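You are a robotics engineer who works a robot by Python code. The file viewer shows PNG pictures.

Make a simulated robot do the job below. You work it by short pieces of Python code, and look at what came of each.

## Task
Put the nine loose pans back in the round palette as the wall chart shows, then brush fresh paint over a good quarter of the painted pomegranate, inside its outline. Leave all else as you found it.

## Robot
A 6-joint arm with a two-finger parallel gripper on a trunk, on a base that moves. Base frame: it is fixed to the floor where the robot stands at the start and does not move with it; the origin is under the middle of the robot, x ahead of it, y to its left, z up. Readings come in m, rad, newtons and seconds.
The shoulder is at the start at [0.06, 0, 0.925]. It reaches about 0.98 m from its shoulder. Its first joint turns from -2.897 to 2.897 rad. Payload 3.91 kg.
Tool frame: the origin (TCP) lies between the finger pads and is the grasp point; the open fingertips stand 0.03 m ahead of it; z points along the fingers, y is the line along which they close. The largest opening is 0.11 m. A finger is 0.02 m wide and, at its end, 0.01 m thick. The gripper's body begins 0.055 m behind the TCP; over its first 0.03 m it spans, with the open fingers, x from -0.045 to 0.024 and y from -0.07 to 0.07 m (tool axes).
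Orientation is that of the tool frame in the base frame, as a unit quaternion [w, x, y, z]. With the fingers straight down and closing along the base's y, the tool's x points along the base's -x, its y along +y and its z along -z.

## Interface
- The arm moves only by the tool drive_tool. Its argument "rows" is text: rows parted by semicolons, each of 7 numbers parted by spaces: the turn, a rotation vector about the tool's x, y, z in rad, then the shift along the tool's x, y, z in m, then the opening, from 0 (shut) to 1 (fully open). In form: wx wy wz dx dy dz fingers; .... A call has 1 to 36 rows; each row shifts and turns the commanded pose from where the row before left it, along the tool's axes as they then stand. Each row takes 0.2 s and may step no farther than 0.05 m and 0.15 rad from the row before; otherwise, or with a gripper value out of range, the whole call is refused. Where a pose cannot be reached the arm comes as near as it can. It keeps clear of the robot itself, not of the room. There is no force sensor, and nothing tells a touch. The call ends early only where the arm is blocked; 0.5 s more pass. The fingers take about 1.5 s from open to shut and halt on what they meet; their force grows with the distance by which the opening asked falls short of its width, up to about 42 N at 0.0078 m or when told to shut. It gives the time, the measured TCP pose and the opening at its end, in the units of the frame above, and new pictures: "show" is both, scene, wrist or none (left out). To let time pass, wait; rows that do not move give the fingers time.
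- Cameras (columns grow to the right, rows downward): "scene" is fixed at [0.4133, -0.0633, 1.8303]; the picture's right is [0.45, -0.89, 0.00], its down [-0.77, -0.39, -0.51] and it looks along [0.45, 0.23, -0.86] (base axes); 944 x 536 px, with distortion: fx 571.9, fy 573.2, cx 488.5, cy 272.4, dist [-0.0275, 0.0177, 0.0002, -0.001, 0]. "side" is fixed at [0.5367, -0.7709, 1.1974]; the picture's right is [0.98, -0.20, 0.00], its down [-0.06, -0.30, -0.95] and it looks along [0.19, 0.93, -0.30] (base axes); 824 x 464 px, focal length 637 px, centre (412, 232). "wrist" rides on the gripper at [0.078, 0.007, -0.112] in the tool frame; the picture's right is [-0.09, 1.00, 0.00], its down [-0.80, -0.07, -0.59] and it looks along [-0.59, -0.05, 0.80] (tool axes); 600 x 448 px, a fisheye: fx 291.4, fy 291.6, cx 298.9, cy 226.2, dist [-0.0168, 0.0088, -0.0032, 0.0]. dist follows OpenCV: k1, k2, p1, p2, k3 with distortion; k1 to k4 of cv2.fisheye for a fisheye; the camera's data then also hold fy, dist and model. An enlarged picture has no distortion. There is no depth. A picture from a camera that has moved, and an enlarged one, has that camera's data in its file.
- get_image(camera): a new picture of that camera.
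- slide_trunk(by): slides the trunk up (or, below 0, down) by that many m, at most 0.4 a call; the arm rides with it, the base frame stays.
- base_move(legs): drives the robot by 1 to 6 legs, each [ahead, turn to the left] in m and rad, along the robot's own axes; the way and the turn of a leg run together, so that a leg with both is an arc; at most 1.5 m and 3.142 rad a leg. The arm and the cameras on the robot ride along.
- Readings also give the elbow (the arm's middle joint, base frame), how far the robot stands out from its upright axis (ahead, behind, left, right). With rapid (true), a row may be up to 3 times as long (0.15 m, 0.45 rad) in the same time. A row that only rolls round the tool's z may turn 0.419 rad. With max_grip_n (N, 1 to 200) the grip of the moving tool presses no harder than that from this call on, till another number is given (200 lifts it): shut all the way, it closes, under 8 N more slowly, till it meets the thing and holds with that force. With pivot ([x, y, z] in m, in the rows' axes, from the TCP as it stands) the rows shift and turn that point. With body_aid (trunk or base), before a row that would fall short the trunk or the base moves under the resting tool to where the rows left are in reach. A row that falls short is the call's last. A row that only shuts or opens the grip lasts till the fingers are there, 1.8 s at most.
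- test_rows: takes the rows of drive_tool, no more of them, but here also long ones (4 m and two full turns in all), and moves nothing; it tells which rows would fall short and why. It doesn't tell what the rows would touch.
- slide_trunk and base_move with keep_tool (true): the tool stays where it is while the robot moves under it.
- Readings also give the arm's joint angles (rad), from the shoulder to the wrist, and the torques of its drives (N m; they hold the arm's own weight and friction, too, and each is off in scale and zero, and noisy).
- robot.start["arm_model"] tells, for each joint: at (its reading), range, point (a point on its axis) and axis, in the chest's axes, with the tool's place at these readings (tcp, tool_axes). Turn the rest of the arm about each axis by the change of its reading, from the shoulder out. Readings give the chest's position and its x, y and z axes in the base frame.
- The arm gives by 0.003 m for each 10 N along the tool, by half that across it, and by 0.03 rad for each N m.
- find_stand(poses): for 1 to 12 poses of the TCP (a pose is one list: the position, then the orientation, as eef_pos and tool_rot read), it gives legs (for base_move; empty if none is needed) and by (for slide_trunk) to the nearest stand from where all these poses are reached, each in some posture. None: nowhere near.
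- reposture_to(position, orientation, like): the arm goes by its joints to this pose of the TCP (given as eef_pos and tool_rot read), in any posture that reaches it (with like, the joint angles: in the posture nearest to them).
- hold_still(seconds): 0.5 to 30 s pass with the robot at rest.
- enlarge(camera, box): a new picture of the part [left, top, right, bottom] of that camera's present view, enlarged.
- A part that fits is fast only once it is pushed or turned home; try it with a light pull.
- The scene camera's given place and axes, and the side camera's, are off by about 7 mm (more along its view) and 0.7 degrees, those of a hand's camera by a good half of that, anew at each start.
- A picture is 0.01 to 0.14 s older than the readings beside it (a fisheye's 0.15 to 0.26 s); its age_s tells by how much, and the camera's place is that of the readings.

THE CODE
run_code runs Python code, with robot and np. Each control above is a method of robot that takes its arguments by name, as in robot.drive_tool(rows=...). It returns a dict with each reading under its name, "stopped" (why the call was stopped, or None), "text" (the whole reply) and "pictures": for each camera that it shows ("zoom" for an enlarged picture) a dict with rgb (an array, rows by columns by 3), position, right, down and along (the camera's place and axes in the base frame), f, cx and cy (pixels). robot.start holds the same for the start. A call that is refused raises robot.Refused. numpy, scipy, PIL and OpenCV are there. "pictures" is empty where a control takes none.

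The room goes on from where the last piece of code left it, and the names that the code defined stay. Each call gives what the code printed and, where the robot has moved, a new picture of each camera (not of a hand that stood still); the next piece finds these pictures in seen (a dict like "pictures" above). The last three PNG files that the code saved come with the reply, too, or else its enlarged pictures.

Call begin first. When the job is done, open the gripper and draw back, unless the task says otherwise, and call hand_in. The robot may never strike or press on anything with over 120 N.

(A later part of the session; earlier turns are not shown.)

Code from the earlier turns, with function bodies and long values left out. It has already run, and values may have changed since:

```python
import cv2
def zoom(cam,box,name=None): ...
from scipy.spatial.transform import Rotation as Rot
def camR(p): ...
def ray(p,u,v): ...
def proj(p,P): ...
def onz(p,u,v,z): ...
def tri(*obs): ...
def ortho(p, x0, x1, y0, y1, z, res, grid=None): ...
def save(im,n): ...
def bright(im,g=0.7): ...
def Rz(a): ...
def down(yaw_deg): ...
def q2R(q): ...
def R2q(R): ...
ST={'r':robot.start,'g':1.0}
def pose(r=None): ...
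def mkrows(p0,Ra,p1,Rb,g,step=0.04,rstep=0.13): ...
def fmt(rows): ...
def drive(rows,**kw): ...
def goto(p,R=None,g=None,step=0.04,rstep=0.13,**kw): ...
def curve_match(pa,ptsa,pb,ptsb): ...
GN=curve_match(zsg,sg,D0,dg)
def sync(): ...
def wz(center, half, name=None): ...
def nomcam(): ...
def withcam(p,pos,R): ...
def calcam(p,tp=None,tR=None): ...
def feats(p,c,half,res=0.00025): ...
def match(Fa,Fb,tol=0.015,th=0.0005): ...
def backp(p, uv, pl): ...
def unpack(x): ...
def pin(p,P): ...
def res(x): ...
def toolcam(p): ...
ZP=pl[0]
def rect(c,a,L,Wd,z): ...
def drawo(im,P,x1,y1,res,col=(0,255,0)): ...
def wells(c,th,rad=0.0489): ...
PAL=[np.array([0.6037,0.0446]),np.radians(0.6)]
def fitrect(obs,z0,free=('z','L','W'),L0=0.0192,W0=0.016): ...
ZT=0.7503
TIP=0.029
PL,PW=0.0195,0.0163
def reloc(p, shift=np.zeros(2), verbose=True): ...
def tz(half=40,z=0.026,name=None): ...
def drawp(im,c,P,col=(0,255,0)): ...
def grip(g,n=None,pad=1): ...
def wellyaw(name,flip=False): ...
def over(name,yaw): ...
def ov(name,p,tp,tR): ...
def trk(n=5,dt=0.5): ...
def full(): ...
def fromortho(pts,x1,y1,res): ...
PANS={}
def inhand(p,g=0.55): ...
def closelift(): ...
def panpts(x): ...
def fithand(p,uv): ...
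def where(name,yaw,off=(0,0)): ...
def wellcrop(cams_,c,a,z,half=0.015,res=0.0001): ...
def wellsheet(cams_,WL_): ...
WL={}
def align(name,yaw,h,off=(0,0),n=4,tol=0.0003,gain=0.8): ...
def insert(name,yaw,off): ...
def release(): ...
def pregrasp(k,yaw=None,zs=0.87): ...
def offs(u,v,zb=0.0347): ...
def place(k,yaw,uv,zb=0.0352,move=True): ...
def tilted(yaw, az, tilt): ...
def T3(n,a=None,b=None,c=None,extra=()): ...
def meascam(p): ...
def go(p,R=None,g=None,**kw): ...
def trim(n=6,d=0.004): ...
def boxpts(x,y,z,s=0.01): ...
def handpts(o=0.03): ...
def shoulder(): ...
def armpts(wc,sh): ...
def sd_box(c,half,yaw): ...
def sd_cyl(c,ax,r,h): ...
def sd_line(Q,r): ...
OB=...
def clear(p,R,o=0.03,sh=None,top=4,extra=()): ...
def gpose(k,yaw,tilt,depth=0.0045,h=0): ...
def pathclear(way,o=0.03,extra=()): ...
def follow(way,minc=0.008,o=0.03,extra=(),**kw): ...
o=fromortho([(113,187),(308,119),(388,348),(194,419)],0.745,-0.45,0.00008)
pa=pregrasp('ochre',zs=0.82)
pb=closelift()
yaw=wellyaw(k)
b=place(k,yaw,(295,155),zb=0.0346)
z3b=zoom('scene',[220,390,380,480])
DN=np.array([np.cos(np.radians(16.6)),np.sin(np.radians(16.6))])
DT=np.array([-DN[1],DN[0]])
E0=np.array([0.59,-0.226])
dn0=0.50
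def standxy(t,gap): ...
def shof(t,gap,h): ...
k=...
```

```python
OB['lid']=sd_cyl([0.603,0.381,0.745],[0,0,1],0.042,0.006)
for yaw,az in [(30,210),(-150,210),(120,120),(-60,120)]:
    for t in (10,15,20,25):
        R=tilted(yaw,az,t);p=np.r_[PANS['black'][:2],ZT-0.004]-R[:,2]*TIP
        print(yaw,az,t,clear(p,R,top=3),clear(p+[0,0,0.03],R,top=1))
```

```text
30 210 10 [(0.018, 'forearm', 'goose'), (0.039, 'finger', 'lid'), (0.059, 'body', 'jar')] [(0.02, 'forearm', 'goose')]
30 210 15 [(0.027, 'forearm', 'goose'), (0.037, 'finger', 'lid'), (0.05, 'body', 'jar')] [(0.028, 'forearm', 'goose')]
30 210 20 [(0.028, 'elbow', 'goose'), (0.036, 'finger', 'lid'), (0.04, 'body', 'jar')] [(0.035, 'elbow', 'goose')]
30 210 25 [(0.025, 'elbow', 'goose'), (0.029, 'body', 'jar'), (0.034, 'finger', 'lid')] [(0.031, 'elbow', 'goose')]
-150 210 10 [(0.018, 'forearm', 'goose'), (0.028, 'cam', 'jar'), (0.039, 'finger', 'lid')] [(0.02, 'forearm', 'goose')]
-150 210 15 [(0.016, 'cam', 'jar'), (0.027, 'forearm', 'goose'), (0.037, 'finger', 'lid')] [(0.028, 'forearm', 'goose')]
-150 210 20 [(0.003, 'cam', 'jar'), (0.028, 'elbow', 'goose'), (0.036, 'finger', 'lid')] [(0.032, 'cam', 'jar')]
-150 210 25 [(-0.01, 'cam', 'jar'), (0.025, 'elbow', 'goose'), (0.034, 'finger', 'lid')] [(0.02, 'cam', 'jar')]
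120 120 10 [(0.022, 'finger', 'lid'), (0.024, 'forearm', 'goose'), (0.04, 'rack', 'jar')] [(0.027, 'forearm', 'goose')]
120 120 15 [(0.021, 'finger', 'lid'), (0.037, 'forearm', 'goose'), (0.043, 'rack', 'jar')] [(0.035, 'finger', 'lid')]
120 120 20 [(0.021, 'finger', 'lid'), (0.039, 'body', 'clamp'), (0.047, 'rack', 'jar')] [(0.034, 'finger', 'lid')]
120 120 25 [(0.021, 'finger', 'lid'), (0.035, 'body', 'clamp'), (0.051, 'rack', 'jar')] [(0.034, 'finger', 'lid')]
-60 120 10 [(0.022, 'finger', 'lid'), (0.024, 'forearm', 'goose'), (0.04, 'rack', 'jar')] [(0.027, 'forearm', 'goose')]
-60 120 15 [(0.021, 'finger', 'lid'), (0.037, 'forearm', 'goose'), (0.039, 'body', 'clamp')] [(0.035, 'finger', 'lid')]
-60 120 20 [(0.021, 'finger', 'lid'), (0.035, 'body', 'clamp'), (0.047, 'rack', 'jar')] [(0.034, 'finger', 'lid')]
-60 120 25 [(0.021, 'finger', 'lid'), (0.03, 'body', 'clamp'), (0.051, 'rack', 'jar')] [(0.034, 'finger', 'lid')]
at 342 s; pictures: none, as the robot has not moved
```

```python
go(ST['cp'],g=0.3,pad=4)
R=tilted(120,120,18)
way=[([0.60,0.08,0.86],down(120)),([0.58,0.20,0.83],R),([0.535,0.31,0.81],R)]
follow(way,minc=0.02,step=0.025,pad=2)
pz=wz(np.array([0.519,0.339,ZT]),50)
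save(bright(ortho(calcam(pz),0.495,0.545,0.315,0.365,ZT,0.0001),0.5),'o.png')
```

```text
clear [(0.124, 'body', 'goose'), (0.064, 'finger', 'clamp'), (0.043, 'finger', 'lid')]
at 349 s; pictures: scene, wrist, side, o.png
```

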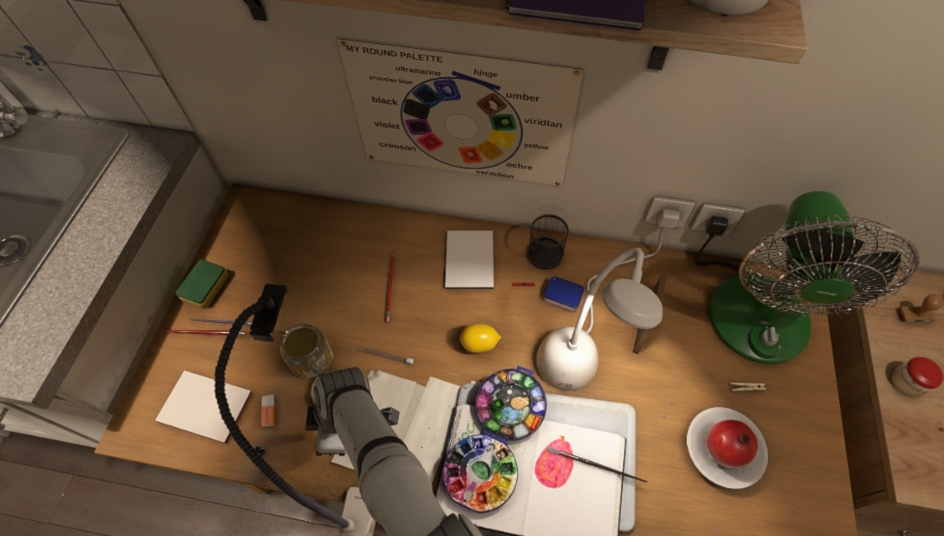

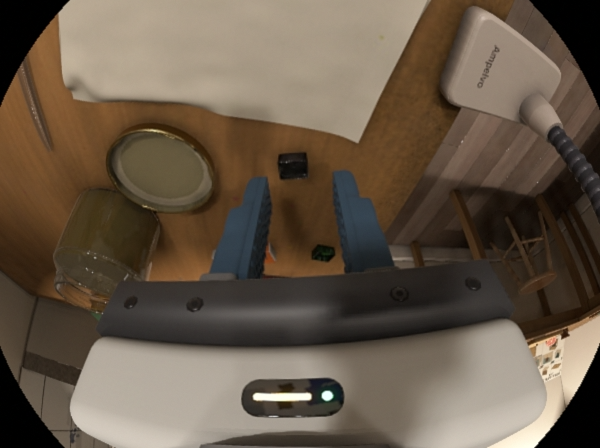

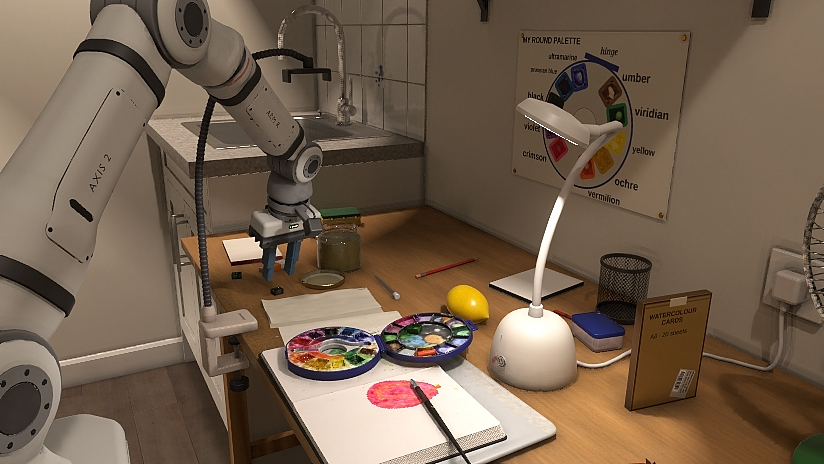

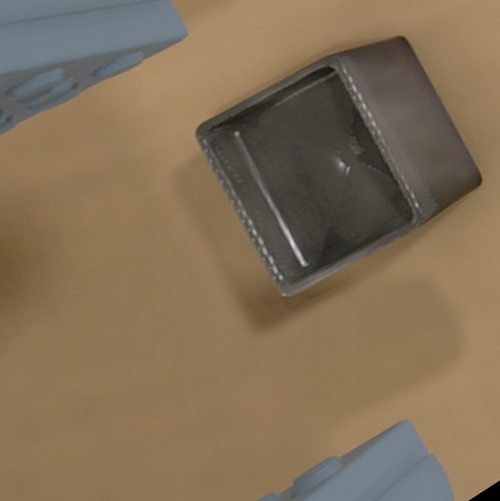

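```python
o=fromortho([(193,128),(340,52),(428,222),(283,299)],0.545,0.365,0.0001);print(o);PANS['black']=o[0]
a=o[0][2]+90
p,R=gpose('black',a,18)
follow([(p+[0,0,0.018],R)],step=0.012,pad=2)
pz=tz(55);im=bright(pz['rgb'],0.5).copy();drawp(im,calcam(pz),rect(PANS['black'],np.radians(PANS['black'][2]),PL,PW,ZT))
go(p,step=0.005,pad=3)
print(grip(0,10,pad=2))
go(p+[0,0,0.012],step=0.006,pad=1)
pb=tz();save(np.hstack([im,bright(pb['rgb'],0.5)]),'p.png')
assert 0.017<ST['r']['opening']<0.021
R2=tilted(80,80,18)
dp=np.array([0.725,-0.47,ZT-0.0045])-R2[:,2]*TIP
way=[([0.535,0.31,0.815],R),([0.58,0.20,0.84],R),([0.62,0.05,0.87],R),([0.68,-0.30,0.87],R2),([0.715,-0.47,0.85],R2),(dp+[0,0,0.025],R2)]
follow(way,o=0.02,step=0.03)
print(ST['r']['opening'])
go(dp+[0,0,0.0005],step=0.005,pad=3)
print(grip(0.3,pad=2))
go(dp+[0,0,0.015],step=0.007)
go([0.725,-0.47,0.82],down(-10),pad=3)
pz=wz(np.array([0.725,-0.47,ZT]),40)
save(bright(ortho(calcam(pz),0.705,0.745,-0.49,-0.45,ZT,0.00008),0.5),'o.png')
```

```text
(array([ 0.5275,  0.3339, 27.6088]), np.float64(0.019233109472989545), np.float64(0.01648279405926075))
clear [(0.025, 'finger', 'lid')]
0.0188
clear [(0.028, 'finger', 'lid'), (0.049, 'finger', 'lid'), (0.073, 'finger', 'clamp'), (0.081, 'wrist', 'lamphead'), (0.087, 'finger', 'plate'), (0.078, 'finger', 'plate')]
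0.0188
0.033
at 371 s; pictures: scene, wrist, side, p.png, o.png
```

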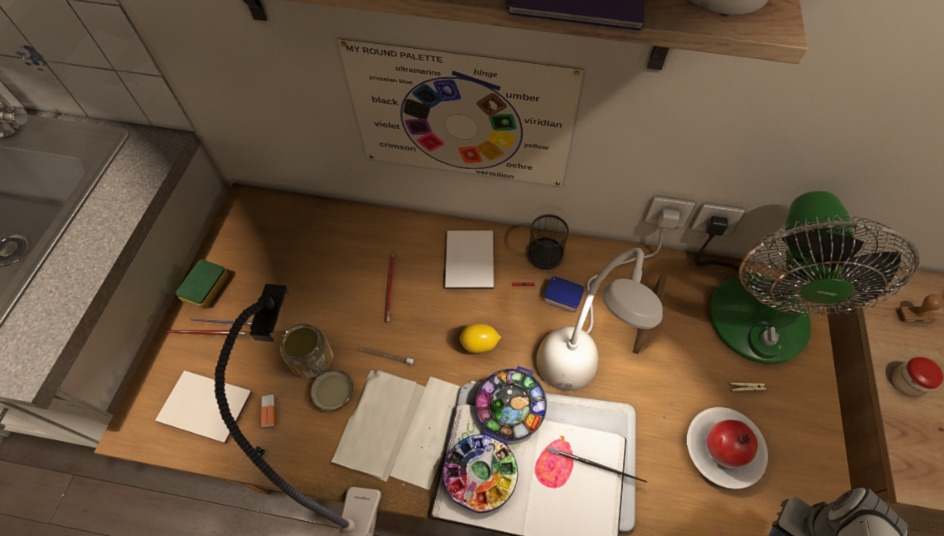

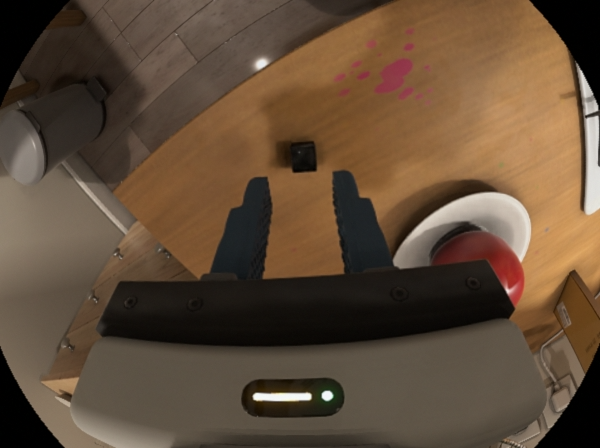

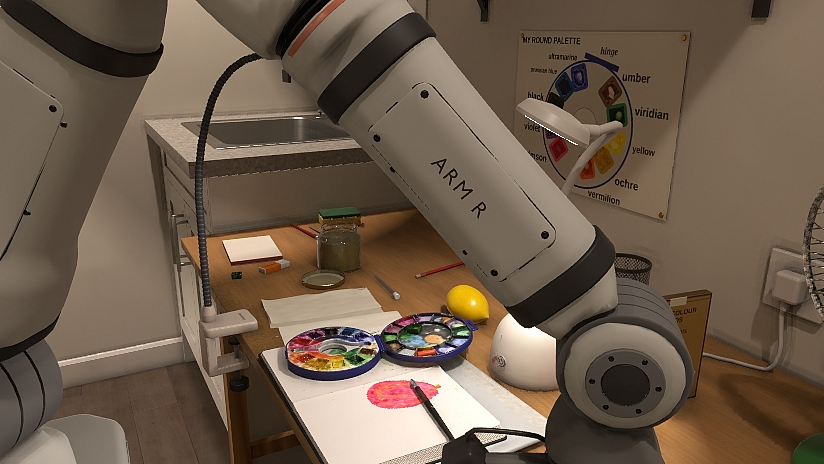

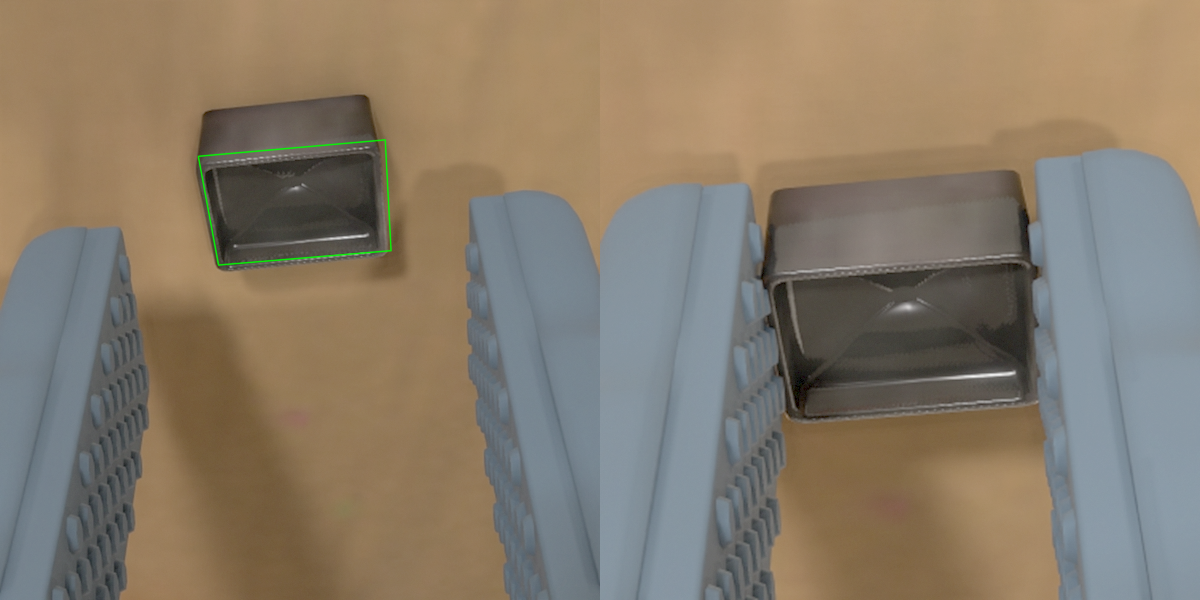

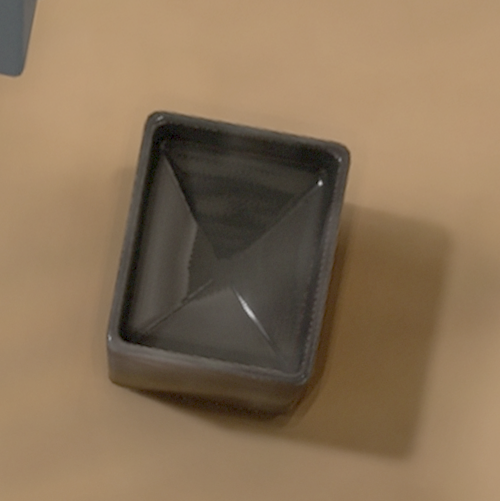

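```python
dd=np.array([0.011,-0.003,0.003])
OB['goose']=sd_line(np.vstack([[[0.425,0.185,0.76]],GN])+dd,0.012);OB['holder']=sd_box(np.array([0.586,0.364,1.132])+dd,[0.055,0.02,0.018],35)
OB['jar']=sd_cyl([0.651,0.448,0.785],[0,0,1],0.043,0.045)
o=fromortho([(148,108),(353,145),(310,386),(105,348)],0.745,-0.45,0.00008);print(o);PANS['black']=o[0]
pa=pregrasp('black',zs=0.82);pb=closelift()
save(np.hstack([inhand(pa,0.5),inhand(pb,0.5)]),'p.png')
```

```text
(array([  0.7253,  -0.4683, -10.2517]), np.float64(0.019545106804517574), np.float64(0.016672132437093923))
opening 0.0162 0.0162
at 378 s; pictures: scene, wrist, side, p.png
```

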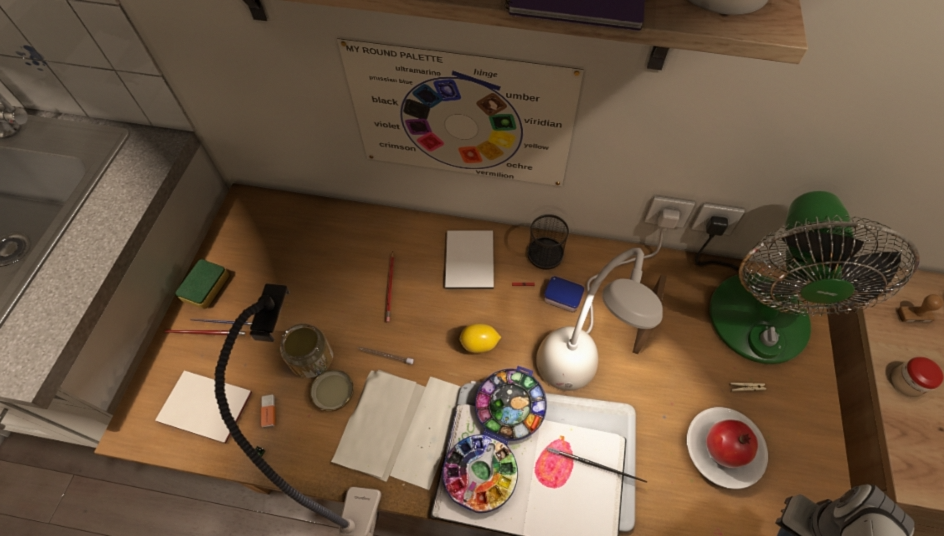

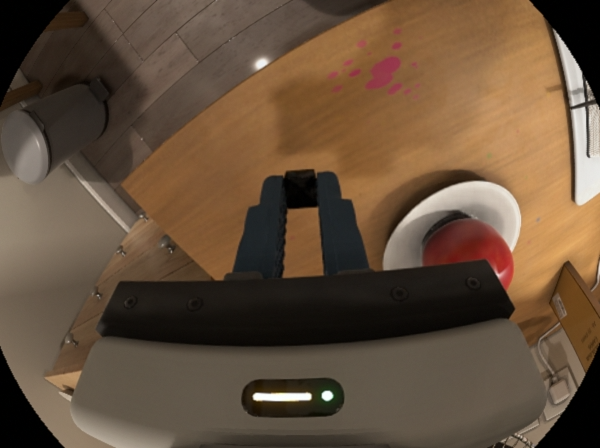

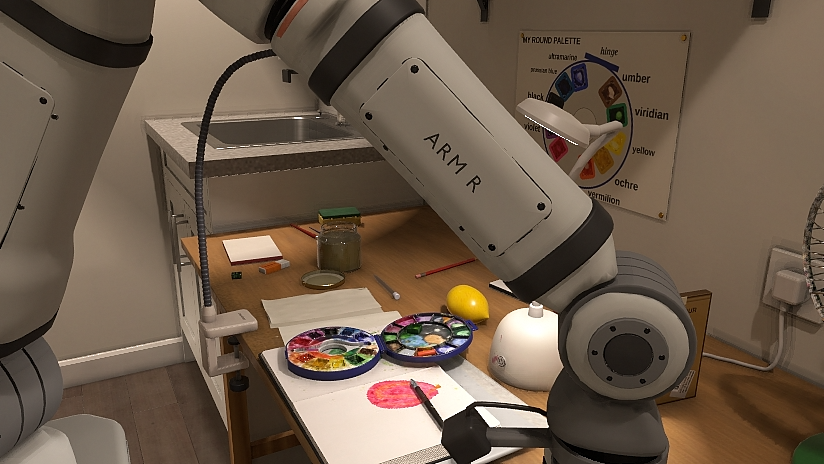

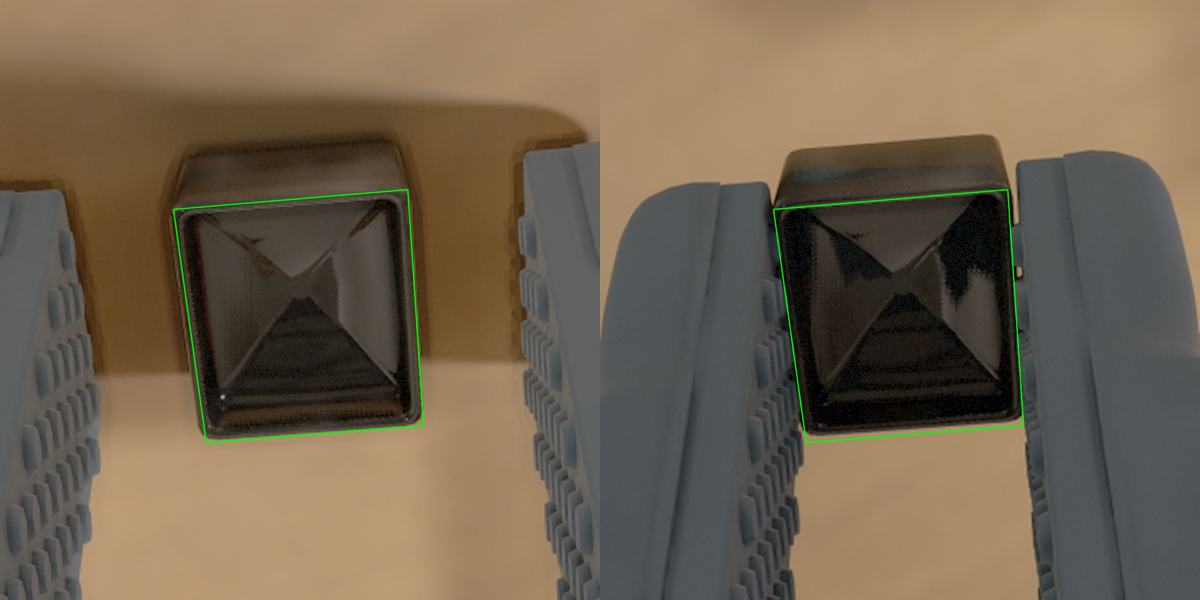

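```python
k='black';yaw=wellyaw(k,True);print(yaw)
b=place(k,yaw,(293,141),zb=0.035)
if b[2]<-0.002:
    release()
    go([ST['cp'][0],ST['cp'][1],0.90],g=1)
    follow([([0.56,-0.05,1.0],down(100)),([0.48,0.0,1.15],tilted(115,115,20))],o=0.11,pad=3)
    fl=full()
```

```text
88.81776697787453
off (np.float64(-0.00033288107760941123), 0.0)
pan bottom vs well (tool axes x,y; z up) mm [-0.83 -0.32] 4.17 tcp-cmd [ 0.29  0.57 -0.83]
pan bottom vs well (tool axes x,y; z up) mm [-0.45  0.51] 2.95 tcp-cmd [-0.22  1.03 -0.88]
pan bottom vs well (tool axes x,y; z up) mm [ 0.27 -1.06] 3.05 tcp-cmd [ 0.97  0.64 -0.83]
pan bottom vs well (tool axes x,y; z up) mm [-0.13  0.84] 3.1 tcp-cmd [-0.09  0.8  -0.73]
pan bottom vs well (tool axes x,y; z up) mm [ 0.3 -0.6] 2.92 tcp-cmd [ 0.68  0.48 -0.83]
pan bottom vs well (tool axes x,y; z up) mm [0.12 0.04] 0.11 tcp-cmd [ 0.32  0.53 -0.65]
pan bottom vs well (tool axes x,y; z up) mm [-0.01 -0.11] -0.93 tcp-cmd [0.47 0.6  0.31]
pan bottom vs well (tool axes x,y; z up) mm [0.13 0.12] -1.0 tcp-cmd [0.23 0.48 1.75]
contact zb 0.03300427229649425 (np.float64(0.0006160160853301714), 0.0)
pan bottom vs well (tool axes x,y; z up) mm [1.16 0.14] 2.0 tcp-cmd [ 0.27  0.38 -0.25]
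pan bottom vs well (tool axes x,y; z up) mm [ 0.96 -0.01] 2.88 tcp-cmd [ 0.25 -0.6  -0.37]
pan bottom vs well (tool axes x,y; z up) mm [0.   0.34] 2.63 tcp-cmd [-0.08 -0.39 -0.71]
pan bottom vs well (tool axes x,y; z up) mm [-0.5  -0.65] 3.48 tcp-cmd [ 0.65  0.1  -0.16]
pan bottom vs well (tool axes x,y; z up) mm [-0.1   0.17] 3.17 tcp-cmd [ 0.36  0.11 -0.09]
pan bottom vs well (tool axes x,y; z up) mm [0.12 0.8 ] -0.44 tcp-cmd [-0.37 -0.05 -0.7 ]
pan bottom vs well (tool axes x,y; z up) mm [-0.43 -0.22] -2.35 tcp-cmd [ 0.27  0.45 -0.61]
pan bottom vs well (tool axes x,y; z up) mm [-0.5  -0.25] -3.65 tcp-cmd [ 0.42  0.73 -0.41]
clear [(0.107, 'rack', 'goose'), (0.147, 'rack', 'lamphead')]
at 406 s; pictures: scene, wrist, side, p2.png, s.png
```

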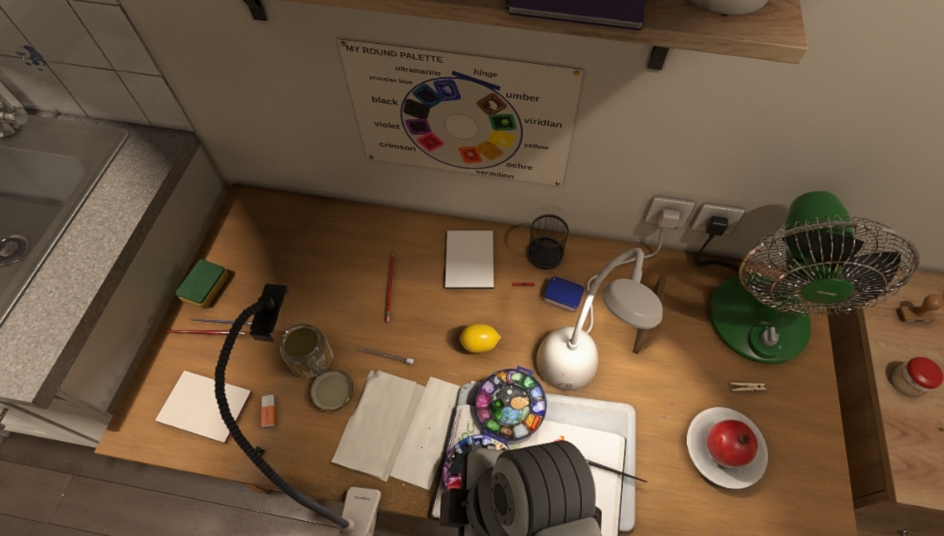

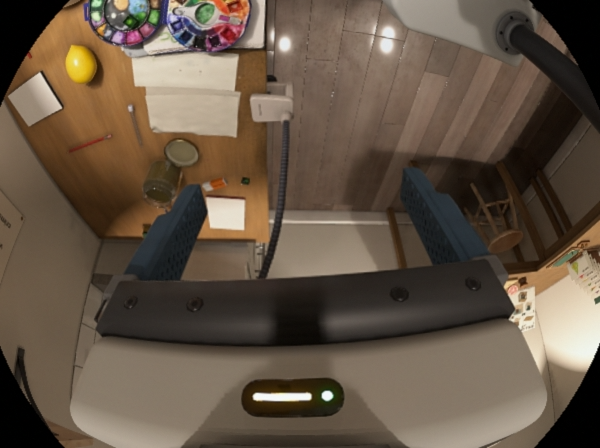

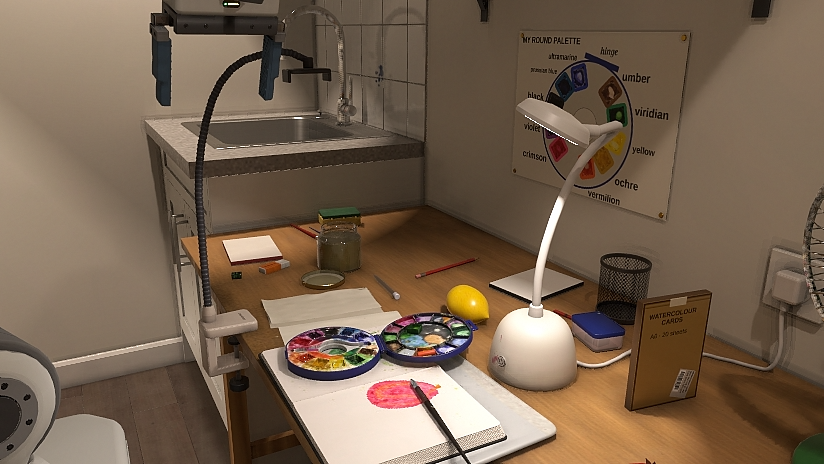

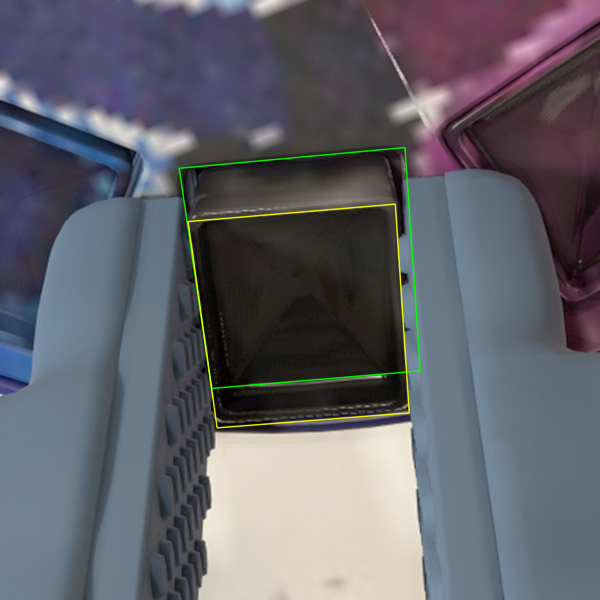

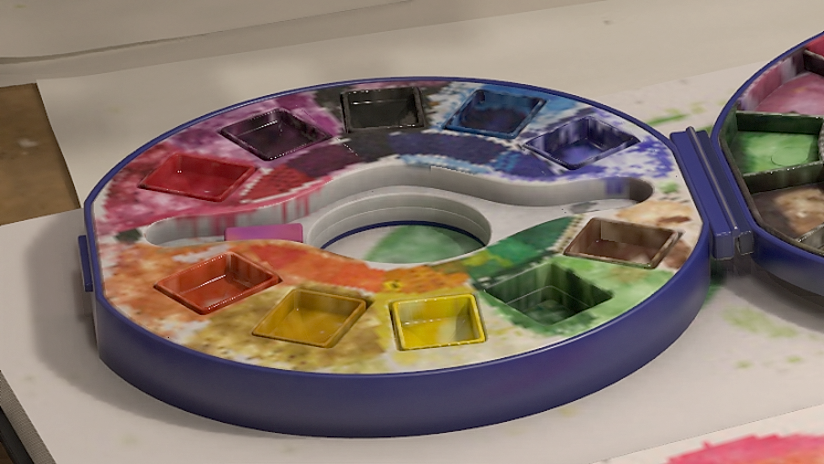

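```python
print('chair',[onz(calcam(fl),u,v,0).round(2) for u,v in [(470,183),(500,160),(390,211)]])
follow([([0.56,-0.19,1.28],down(15))],o=0.11)
def drive_to(xy,head):
    x,y,h=ST['r']['robot x, y, heading'];d=np.array(xy)-[x,y];a=np.arctan2(d[1],d[0]);L=np.linalg.norm(d)
    w=lambda t:(t+np.pi)%(2*np.pi)-np.pi
    legs=[[0,w(a-h)],[L,0],[0,w(head-a)]];print(legs)
    r=robot.base_move(legs=[[float(a),float(b)] for a,b in legs]);ST['r']=r;print(r['stopped'],r['text']);sync()
drive_to(standxy(0.22,0.43),np.radians(16.6))
```

```text
chair [array([-1.12,  0.74,  0.  ]), array([-1.18,  0.45,  0.  ]), array([-0.72,  1.24,  0.  ])]
clear [(0.223, 'finger', 'lamphead')]
[[0, np.float64(1.7164697878354405)], [np.float64(0.5610216793643128), 0], [0, np.float64(-1.6847451320043818)]]
None time: 422.0
eef_pos: [0.3264, 0.3457, 1.2796]
tool_rot: [-0.001, -0.158, 0.987, 0.001]
opening: 0.1099
joint angles: [-0.016, -0.213, 0.0, 1.438, 0.002, 1.918, 0.014]
joint torques: [-0.8, -5.41, -0.14, -7.07, -0.06, -0.01, -0.07]
elbow: [0.0116, 0.2367, 1.3244]
trunk travel left (down, up): [-0.35, 0.26]
robot x, y, heading: [-0.0038, 0.2288, 0.316]
stands out: [0.393, 0.26, 0.263, 0.263]
chest position: [-0.0027, 0.2322, 0.9247]
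chest axes: [[0.9505, 0.3107, -0.0002], [-0.3107, 0.9505, -0.0002], [0.0001, 0.0003, 1.0]]
at 422 s; pictures: scene, wrist, side
```

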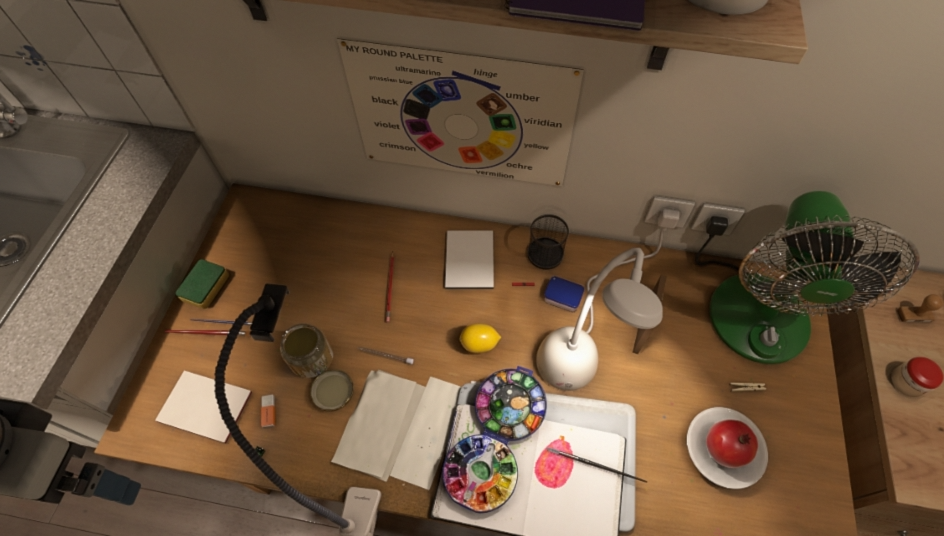

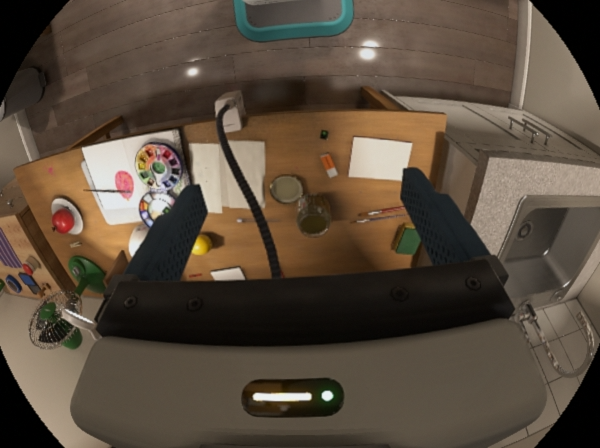

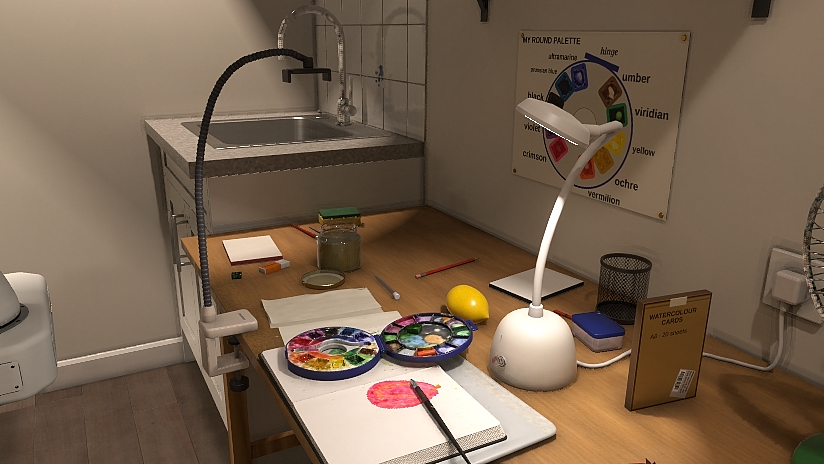

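```python
OB['sink']=sd_box(np.r_[DN*0.78+DT*1.0,0.46],[0.33,0.40,0.46],16.6)
trim()
PANS['viridian']=np.array([0.452,0.429,0.])
follow([([0.32,0.47,1.25],down(10)),([0.33,0.47,0.88],down(0))],o=0.11,g=0.28,minc=0.03)
follow([([0.45,0.44,0.82],down(0))],o=0.05,minc=0.03,step=0.025,pad=3)
print(ST['r']['opening'])
pz=wz(np.array([0.452,0.429,ZT]),40)
im=bright(ortho(calcam(pz),0.432,0.472,0.409,0.449,ZT,0.00008),0.55)
zc=zoom('scene',[470,95,540,150]);zl=zoom('scene',[475,375,545,425])
save(im,'o.png');save(bright(np.hstack([cv2.resize(zc['rgb'],None,fx=.7,fy=.7),cv2.resize(zl['rgb'],None,fx=.7,fy=.7)]),0.6),'c.png')
```

```text
trim [-0.2 -1.1  0.1  0.2 -1.3  0. ]
clear [(0.145, 'finger', 'goose'), (0.108, 'body', 'goose')]
clear [(0.059, 'forearm', 'goose')]
0.0317
at 432 s; pictures: scene, wrist, side, o.png, c.png
```

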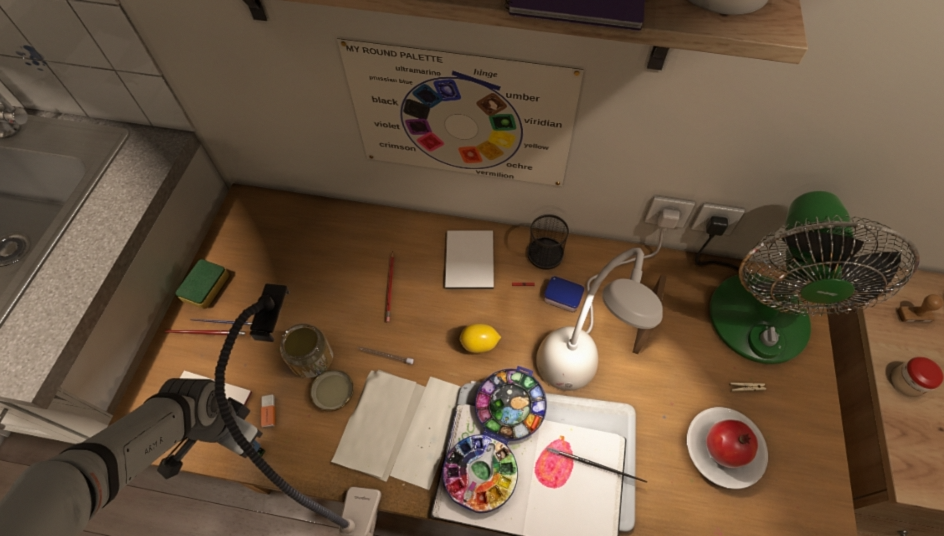

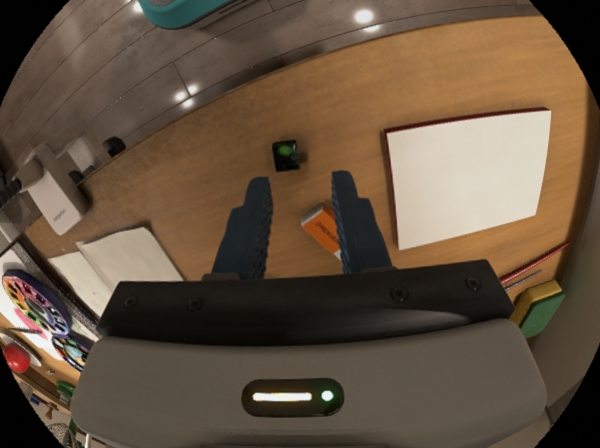

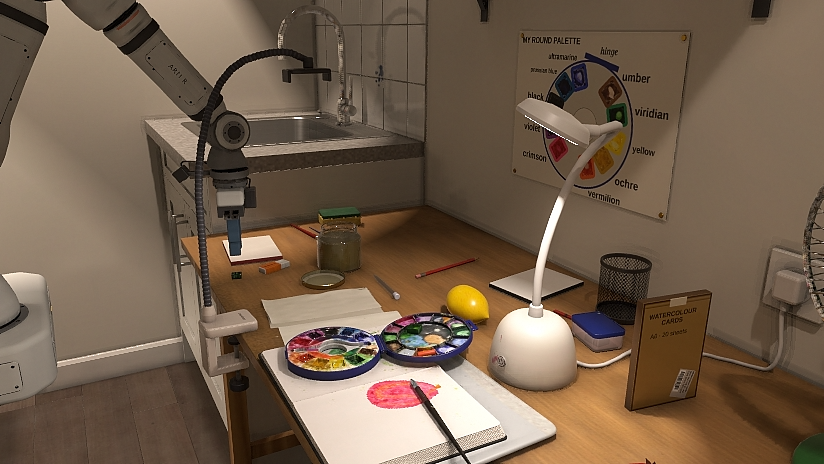

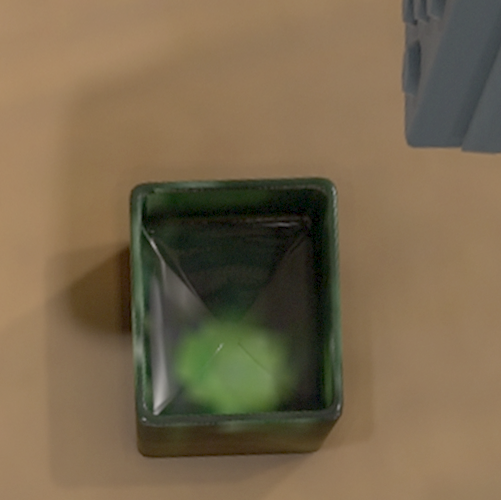

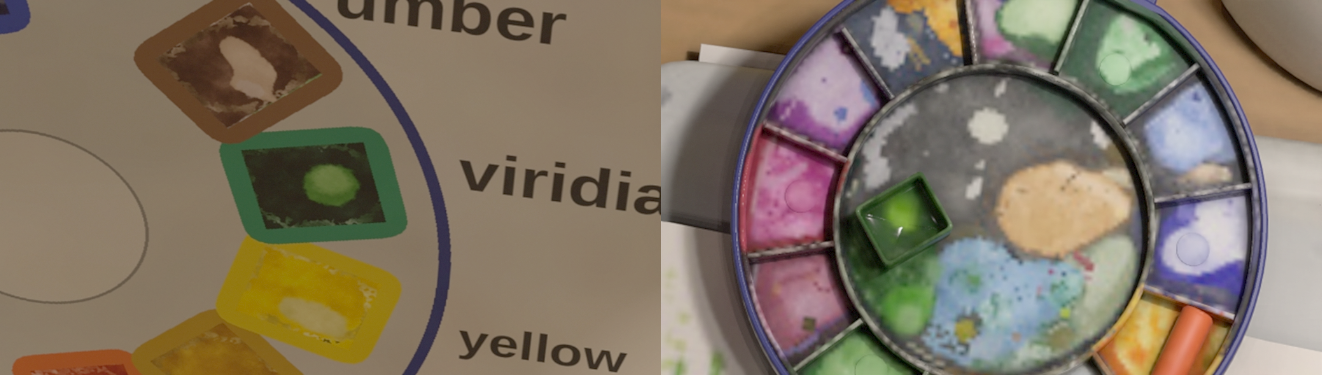

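```python
o=fromortho([(130,181),(337,176),(343,419),(136,425)],0.472,0.449,0.00008);print(o);PANS['viridian']=o[0]
print(clear(*gpose('viridian',o[0][2],0)))
pa=pregrasp('viridian',zs=0.82);pb=closelift()
save(np.hstack([inhand(pa,0.5),inhand(pb,0.5)]),'p.png')
yaw=wellyaw('viridian');c=WL['viridian'][0]
way=[([0.33,0.47,0.88],down(0)),([0.32,0.47,1.27],down(0)),([0.36,0.2,1.29],down(20)),([0.50,0.0,1.27],down(60)),([0.60,0.0,1.0],down(yaw)),([c[0],c[1],0.87],down(yaw)),([c[0],c[1],0.805],down(yaw))]
print(pathclear(way,0.017))
```

```text
(array([0.448 , 0.4301, 1.4668]), np.float64(0.019485912860320427), np.float64(0.01656584437932458))
[(0.06, 'forearm', 'goose'), (0.102, 'finger', 'lid'), (0.108, 'rack', 'clamp'), (0.115, 'body', 'jar')]
opening 0.016 0.016
[(0.05, 'forearm', 'goose'), (0.109, 'body', 'goose'), (0.152, 'finger', 'goose'), (0.178, 'finger', 'goose'), (0.128, 'cam', 'lamphead'), (0.116, 'elbow', 'goose'), (0.1, 'elbow', 'goose')]
at 439 s; pictures: scene, wrist, side, p.png
```

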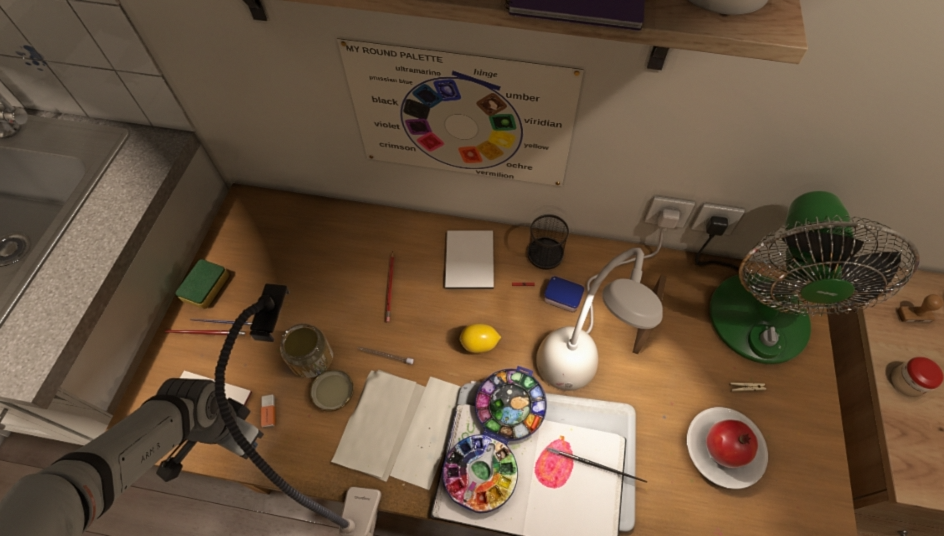

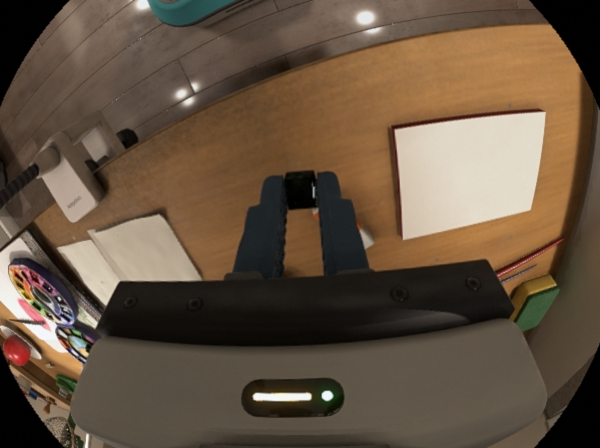

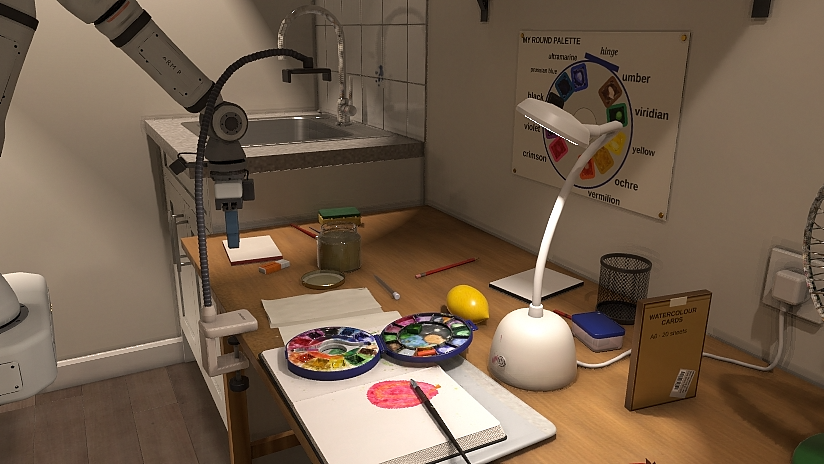

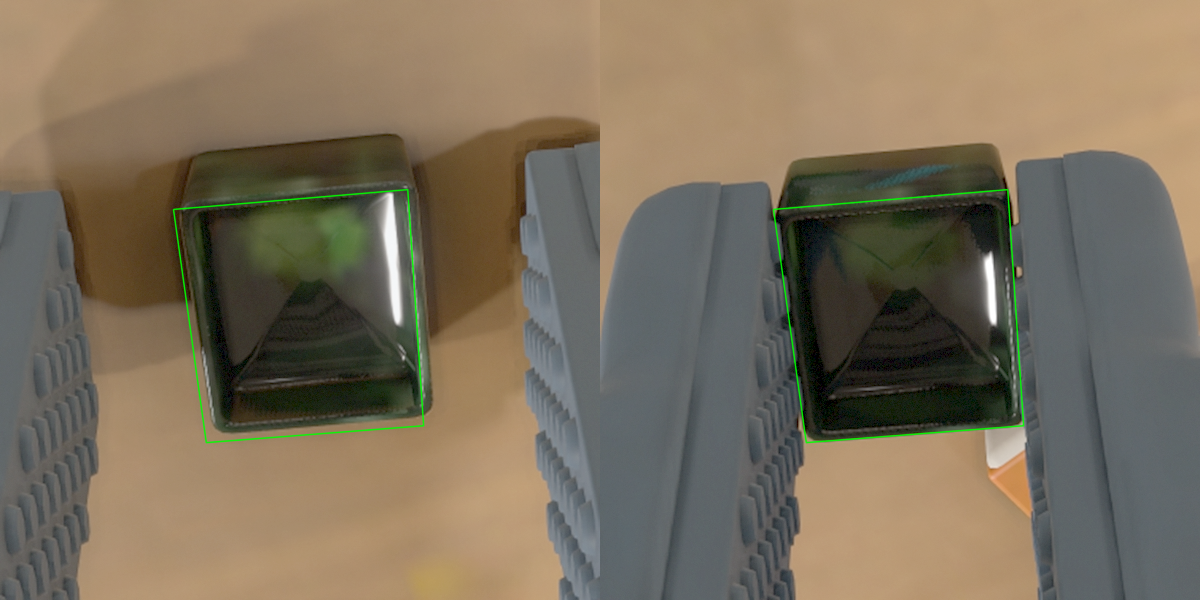

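```python
def testway(way):
    rows=[];p0,Ra=ST['cp'],ST['cR']
    for p1,Rb in way:
        rows+=mkrows(p0,Ra,np.array(p1,float),Rb,ST['g'],step=0.3,rstep=0.6);p0,Ra=np.array(p1,float),Rb
    r=robot.test_rows(rows=fmt(rows));return r['text']
way=[([0.33,0.47,0.88],down(0)),([0.31,0.45,1.20],down(0)),([0.34,0.24,1.22],down(10)),([0.44,0.03,1.18],down(40)),([0.58,0.0,1.0],down(yaw)),([c[0],c[1],0.87],down(yaw))]
print(pathclear(way,0.017));print(testway(way))
```

```text
[(0.05, 'forearm', 'goose'), (0.108, 'body', 'goose'), (0.117, 'finger', 'goose'), (0.122, 'finger', 'goose'), (0.148, 'cam', 'lamphead'), (0.116, 'elbow', 'goose')]
every row is in reach
at 439 s; pictures: scene, wrist, side
```

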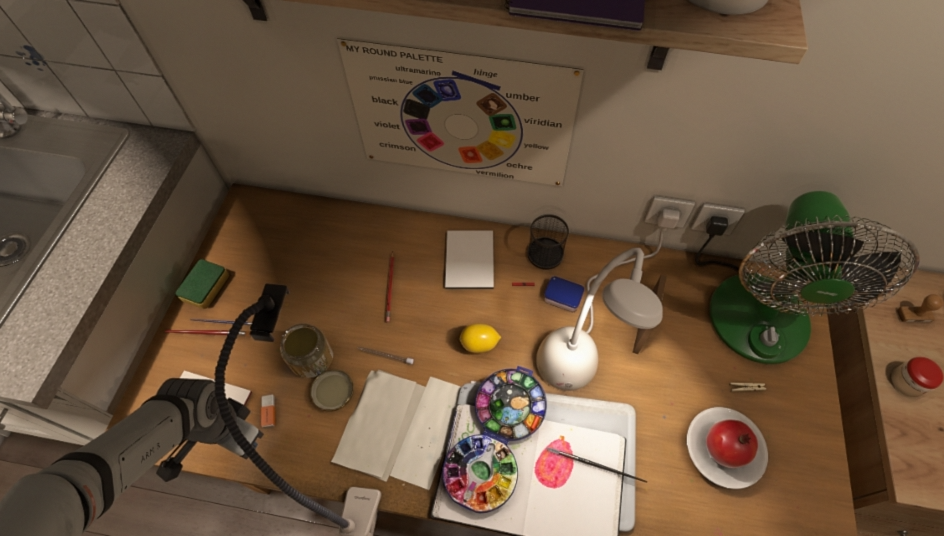

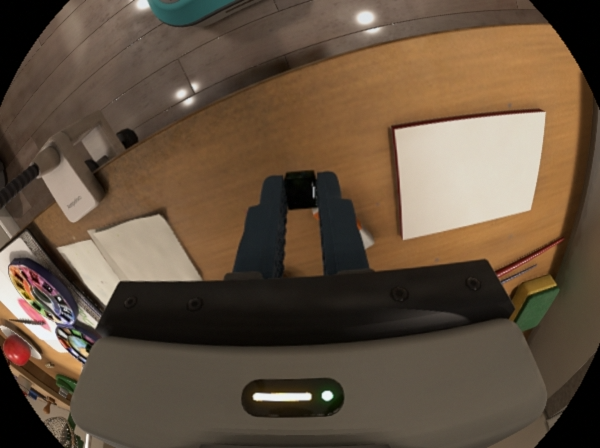

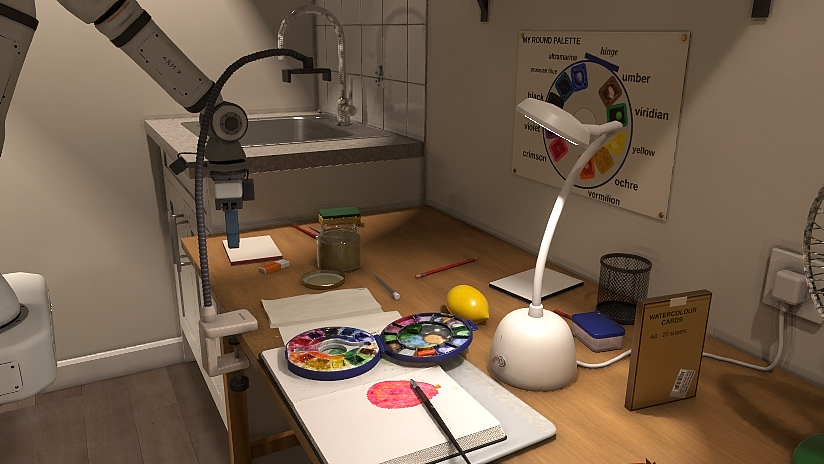

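```python
follow(way,o=0.017,step=0.035)
go([c[0],c[1],0.83],pad=3)
k='viridian'
tp,tR,b=where(k,yaw);d=tp-ST['cp'];print(Rot.from_matrix(tR@ST['cR'].T).as_rotvec())
# adopt the palette map's frame
ST['cp']=tp.copy();ST['cR']=Rot.from_rotvec([0,0,Rot.from_matrix(tR@ST['cR'].T).as_rotvec()[2]]).as_matrix()@ST['cR']
go([c[0],c[1],ZP+0.039],down(yaw),step=0.005,pad=4)
b=place(k,yaw,(295,150),zb=0.0345,move=False)
if b[2]<-0.002:
    release()
    go([0.61,0.03,0.87],down(20),g=1,pad=6)
    pz=wz(np.r_[PAL[0],ZP],100);tp,tR=reloc(pz)
    save(bright(ortho(calcam(pz,tp,tR),0.53,0.68,-0.03,0.12,ZP,0.00017)),'o.png')
```

```text
clear [(0.05, 'forearm', 'goose'), (0.108, 'body', 'goose'), (0.117, 'finger', 'goose'), (0.122, 'finger', 'goose'), (0.148, 'cam', 'lamphead'), (0.116, 'elbow', 'goose')]
pan bottom vs well (tool axes x,y; z up) mm [ 1.18 -0.79] 22.23 tcp-cmd [ 1.24 -0.66  0.83]
[ 0.0013 -0.0012 -0.0091]
off (np.float64(-0.0008240554267089769), 0.0)
pan bottom vs well (tool axes x,y; z up) mm [-0.81 -0.2 ] 4.81 tcp-cmd [ 0.13  0.06 -0.19]
pan bottom vs well (tool axes x,y; z up) mm [-0.68 -0.32] 3.23 tcp-cmd [0.05 0.81 0.05]
pan bottom vs well (tool axes x,y; z up) mm [0.27 0.65] 2.97 tcp-cmd [-0.34  0.09 -0.03]
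pan bottom vs well (tool axes x,y; z up) mm [-0.63 -0.56] 2.66 tcp-cmd [-0.09  1.03 -0.36]
pan bottom vs well (tool axes x,y; z up) mm [ 0.56 -0.54] 3.45 tcp-cmd [0.61 0.65 0.16]
pan bottom vs well (tool axes x,y; z up) mm [0.44 0.34] 0.3 tcp-cmd [0.17 0.22 0.01]
pan bottom vs well (tool axes x,y; z up) mm [-0.5  0.1] -1.47 tcp-cmd [-0.14  0.89  0.23]
pan bottom vs well (tool axes x,y; z up) mm [-0.4  -0.05] -3.17 tcp-cmd [-0.12  1.06  0.04]
reloc n 6779 rms 0.24 d [ 0.11  1.17  0.39 -0.85 -0.41 -1.17]
at 467 s; pictures: scene, wrist, side, p2.png, s.png, o.png
```

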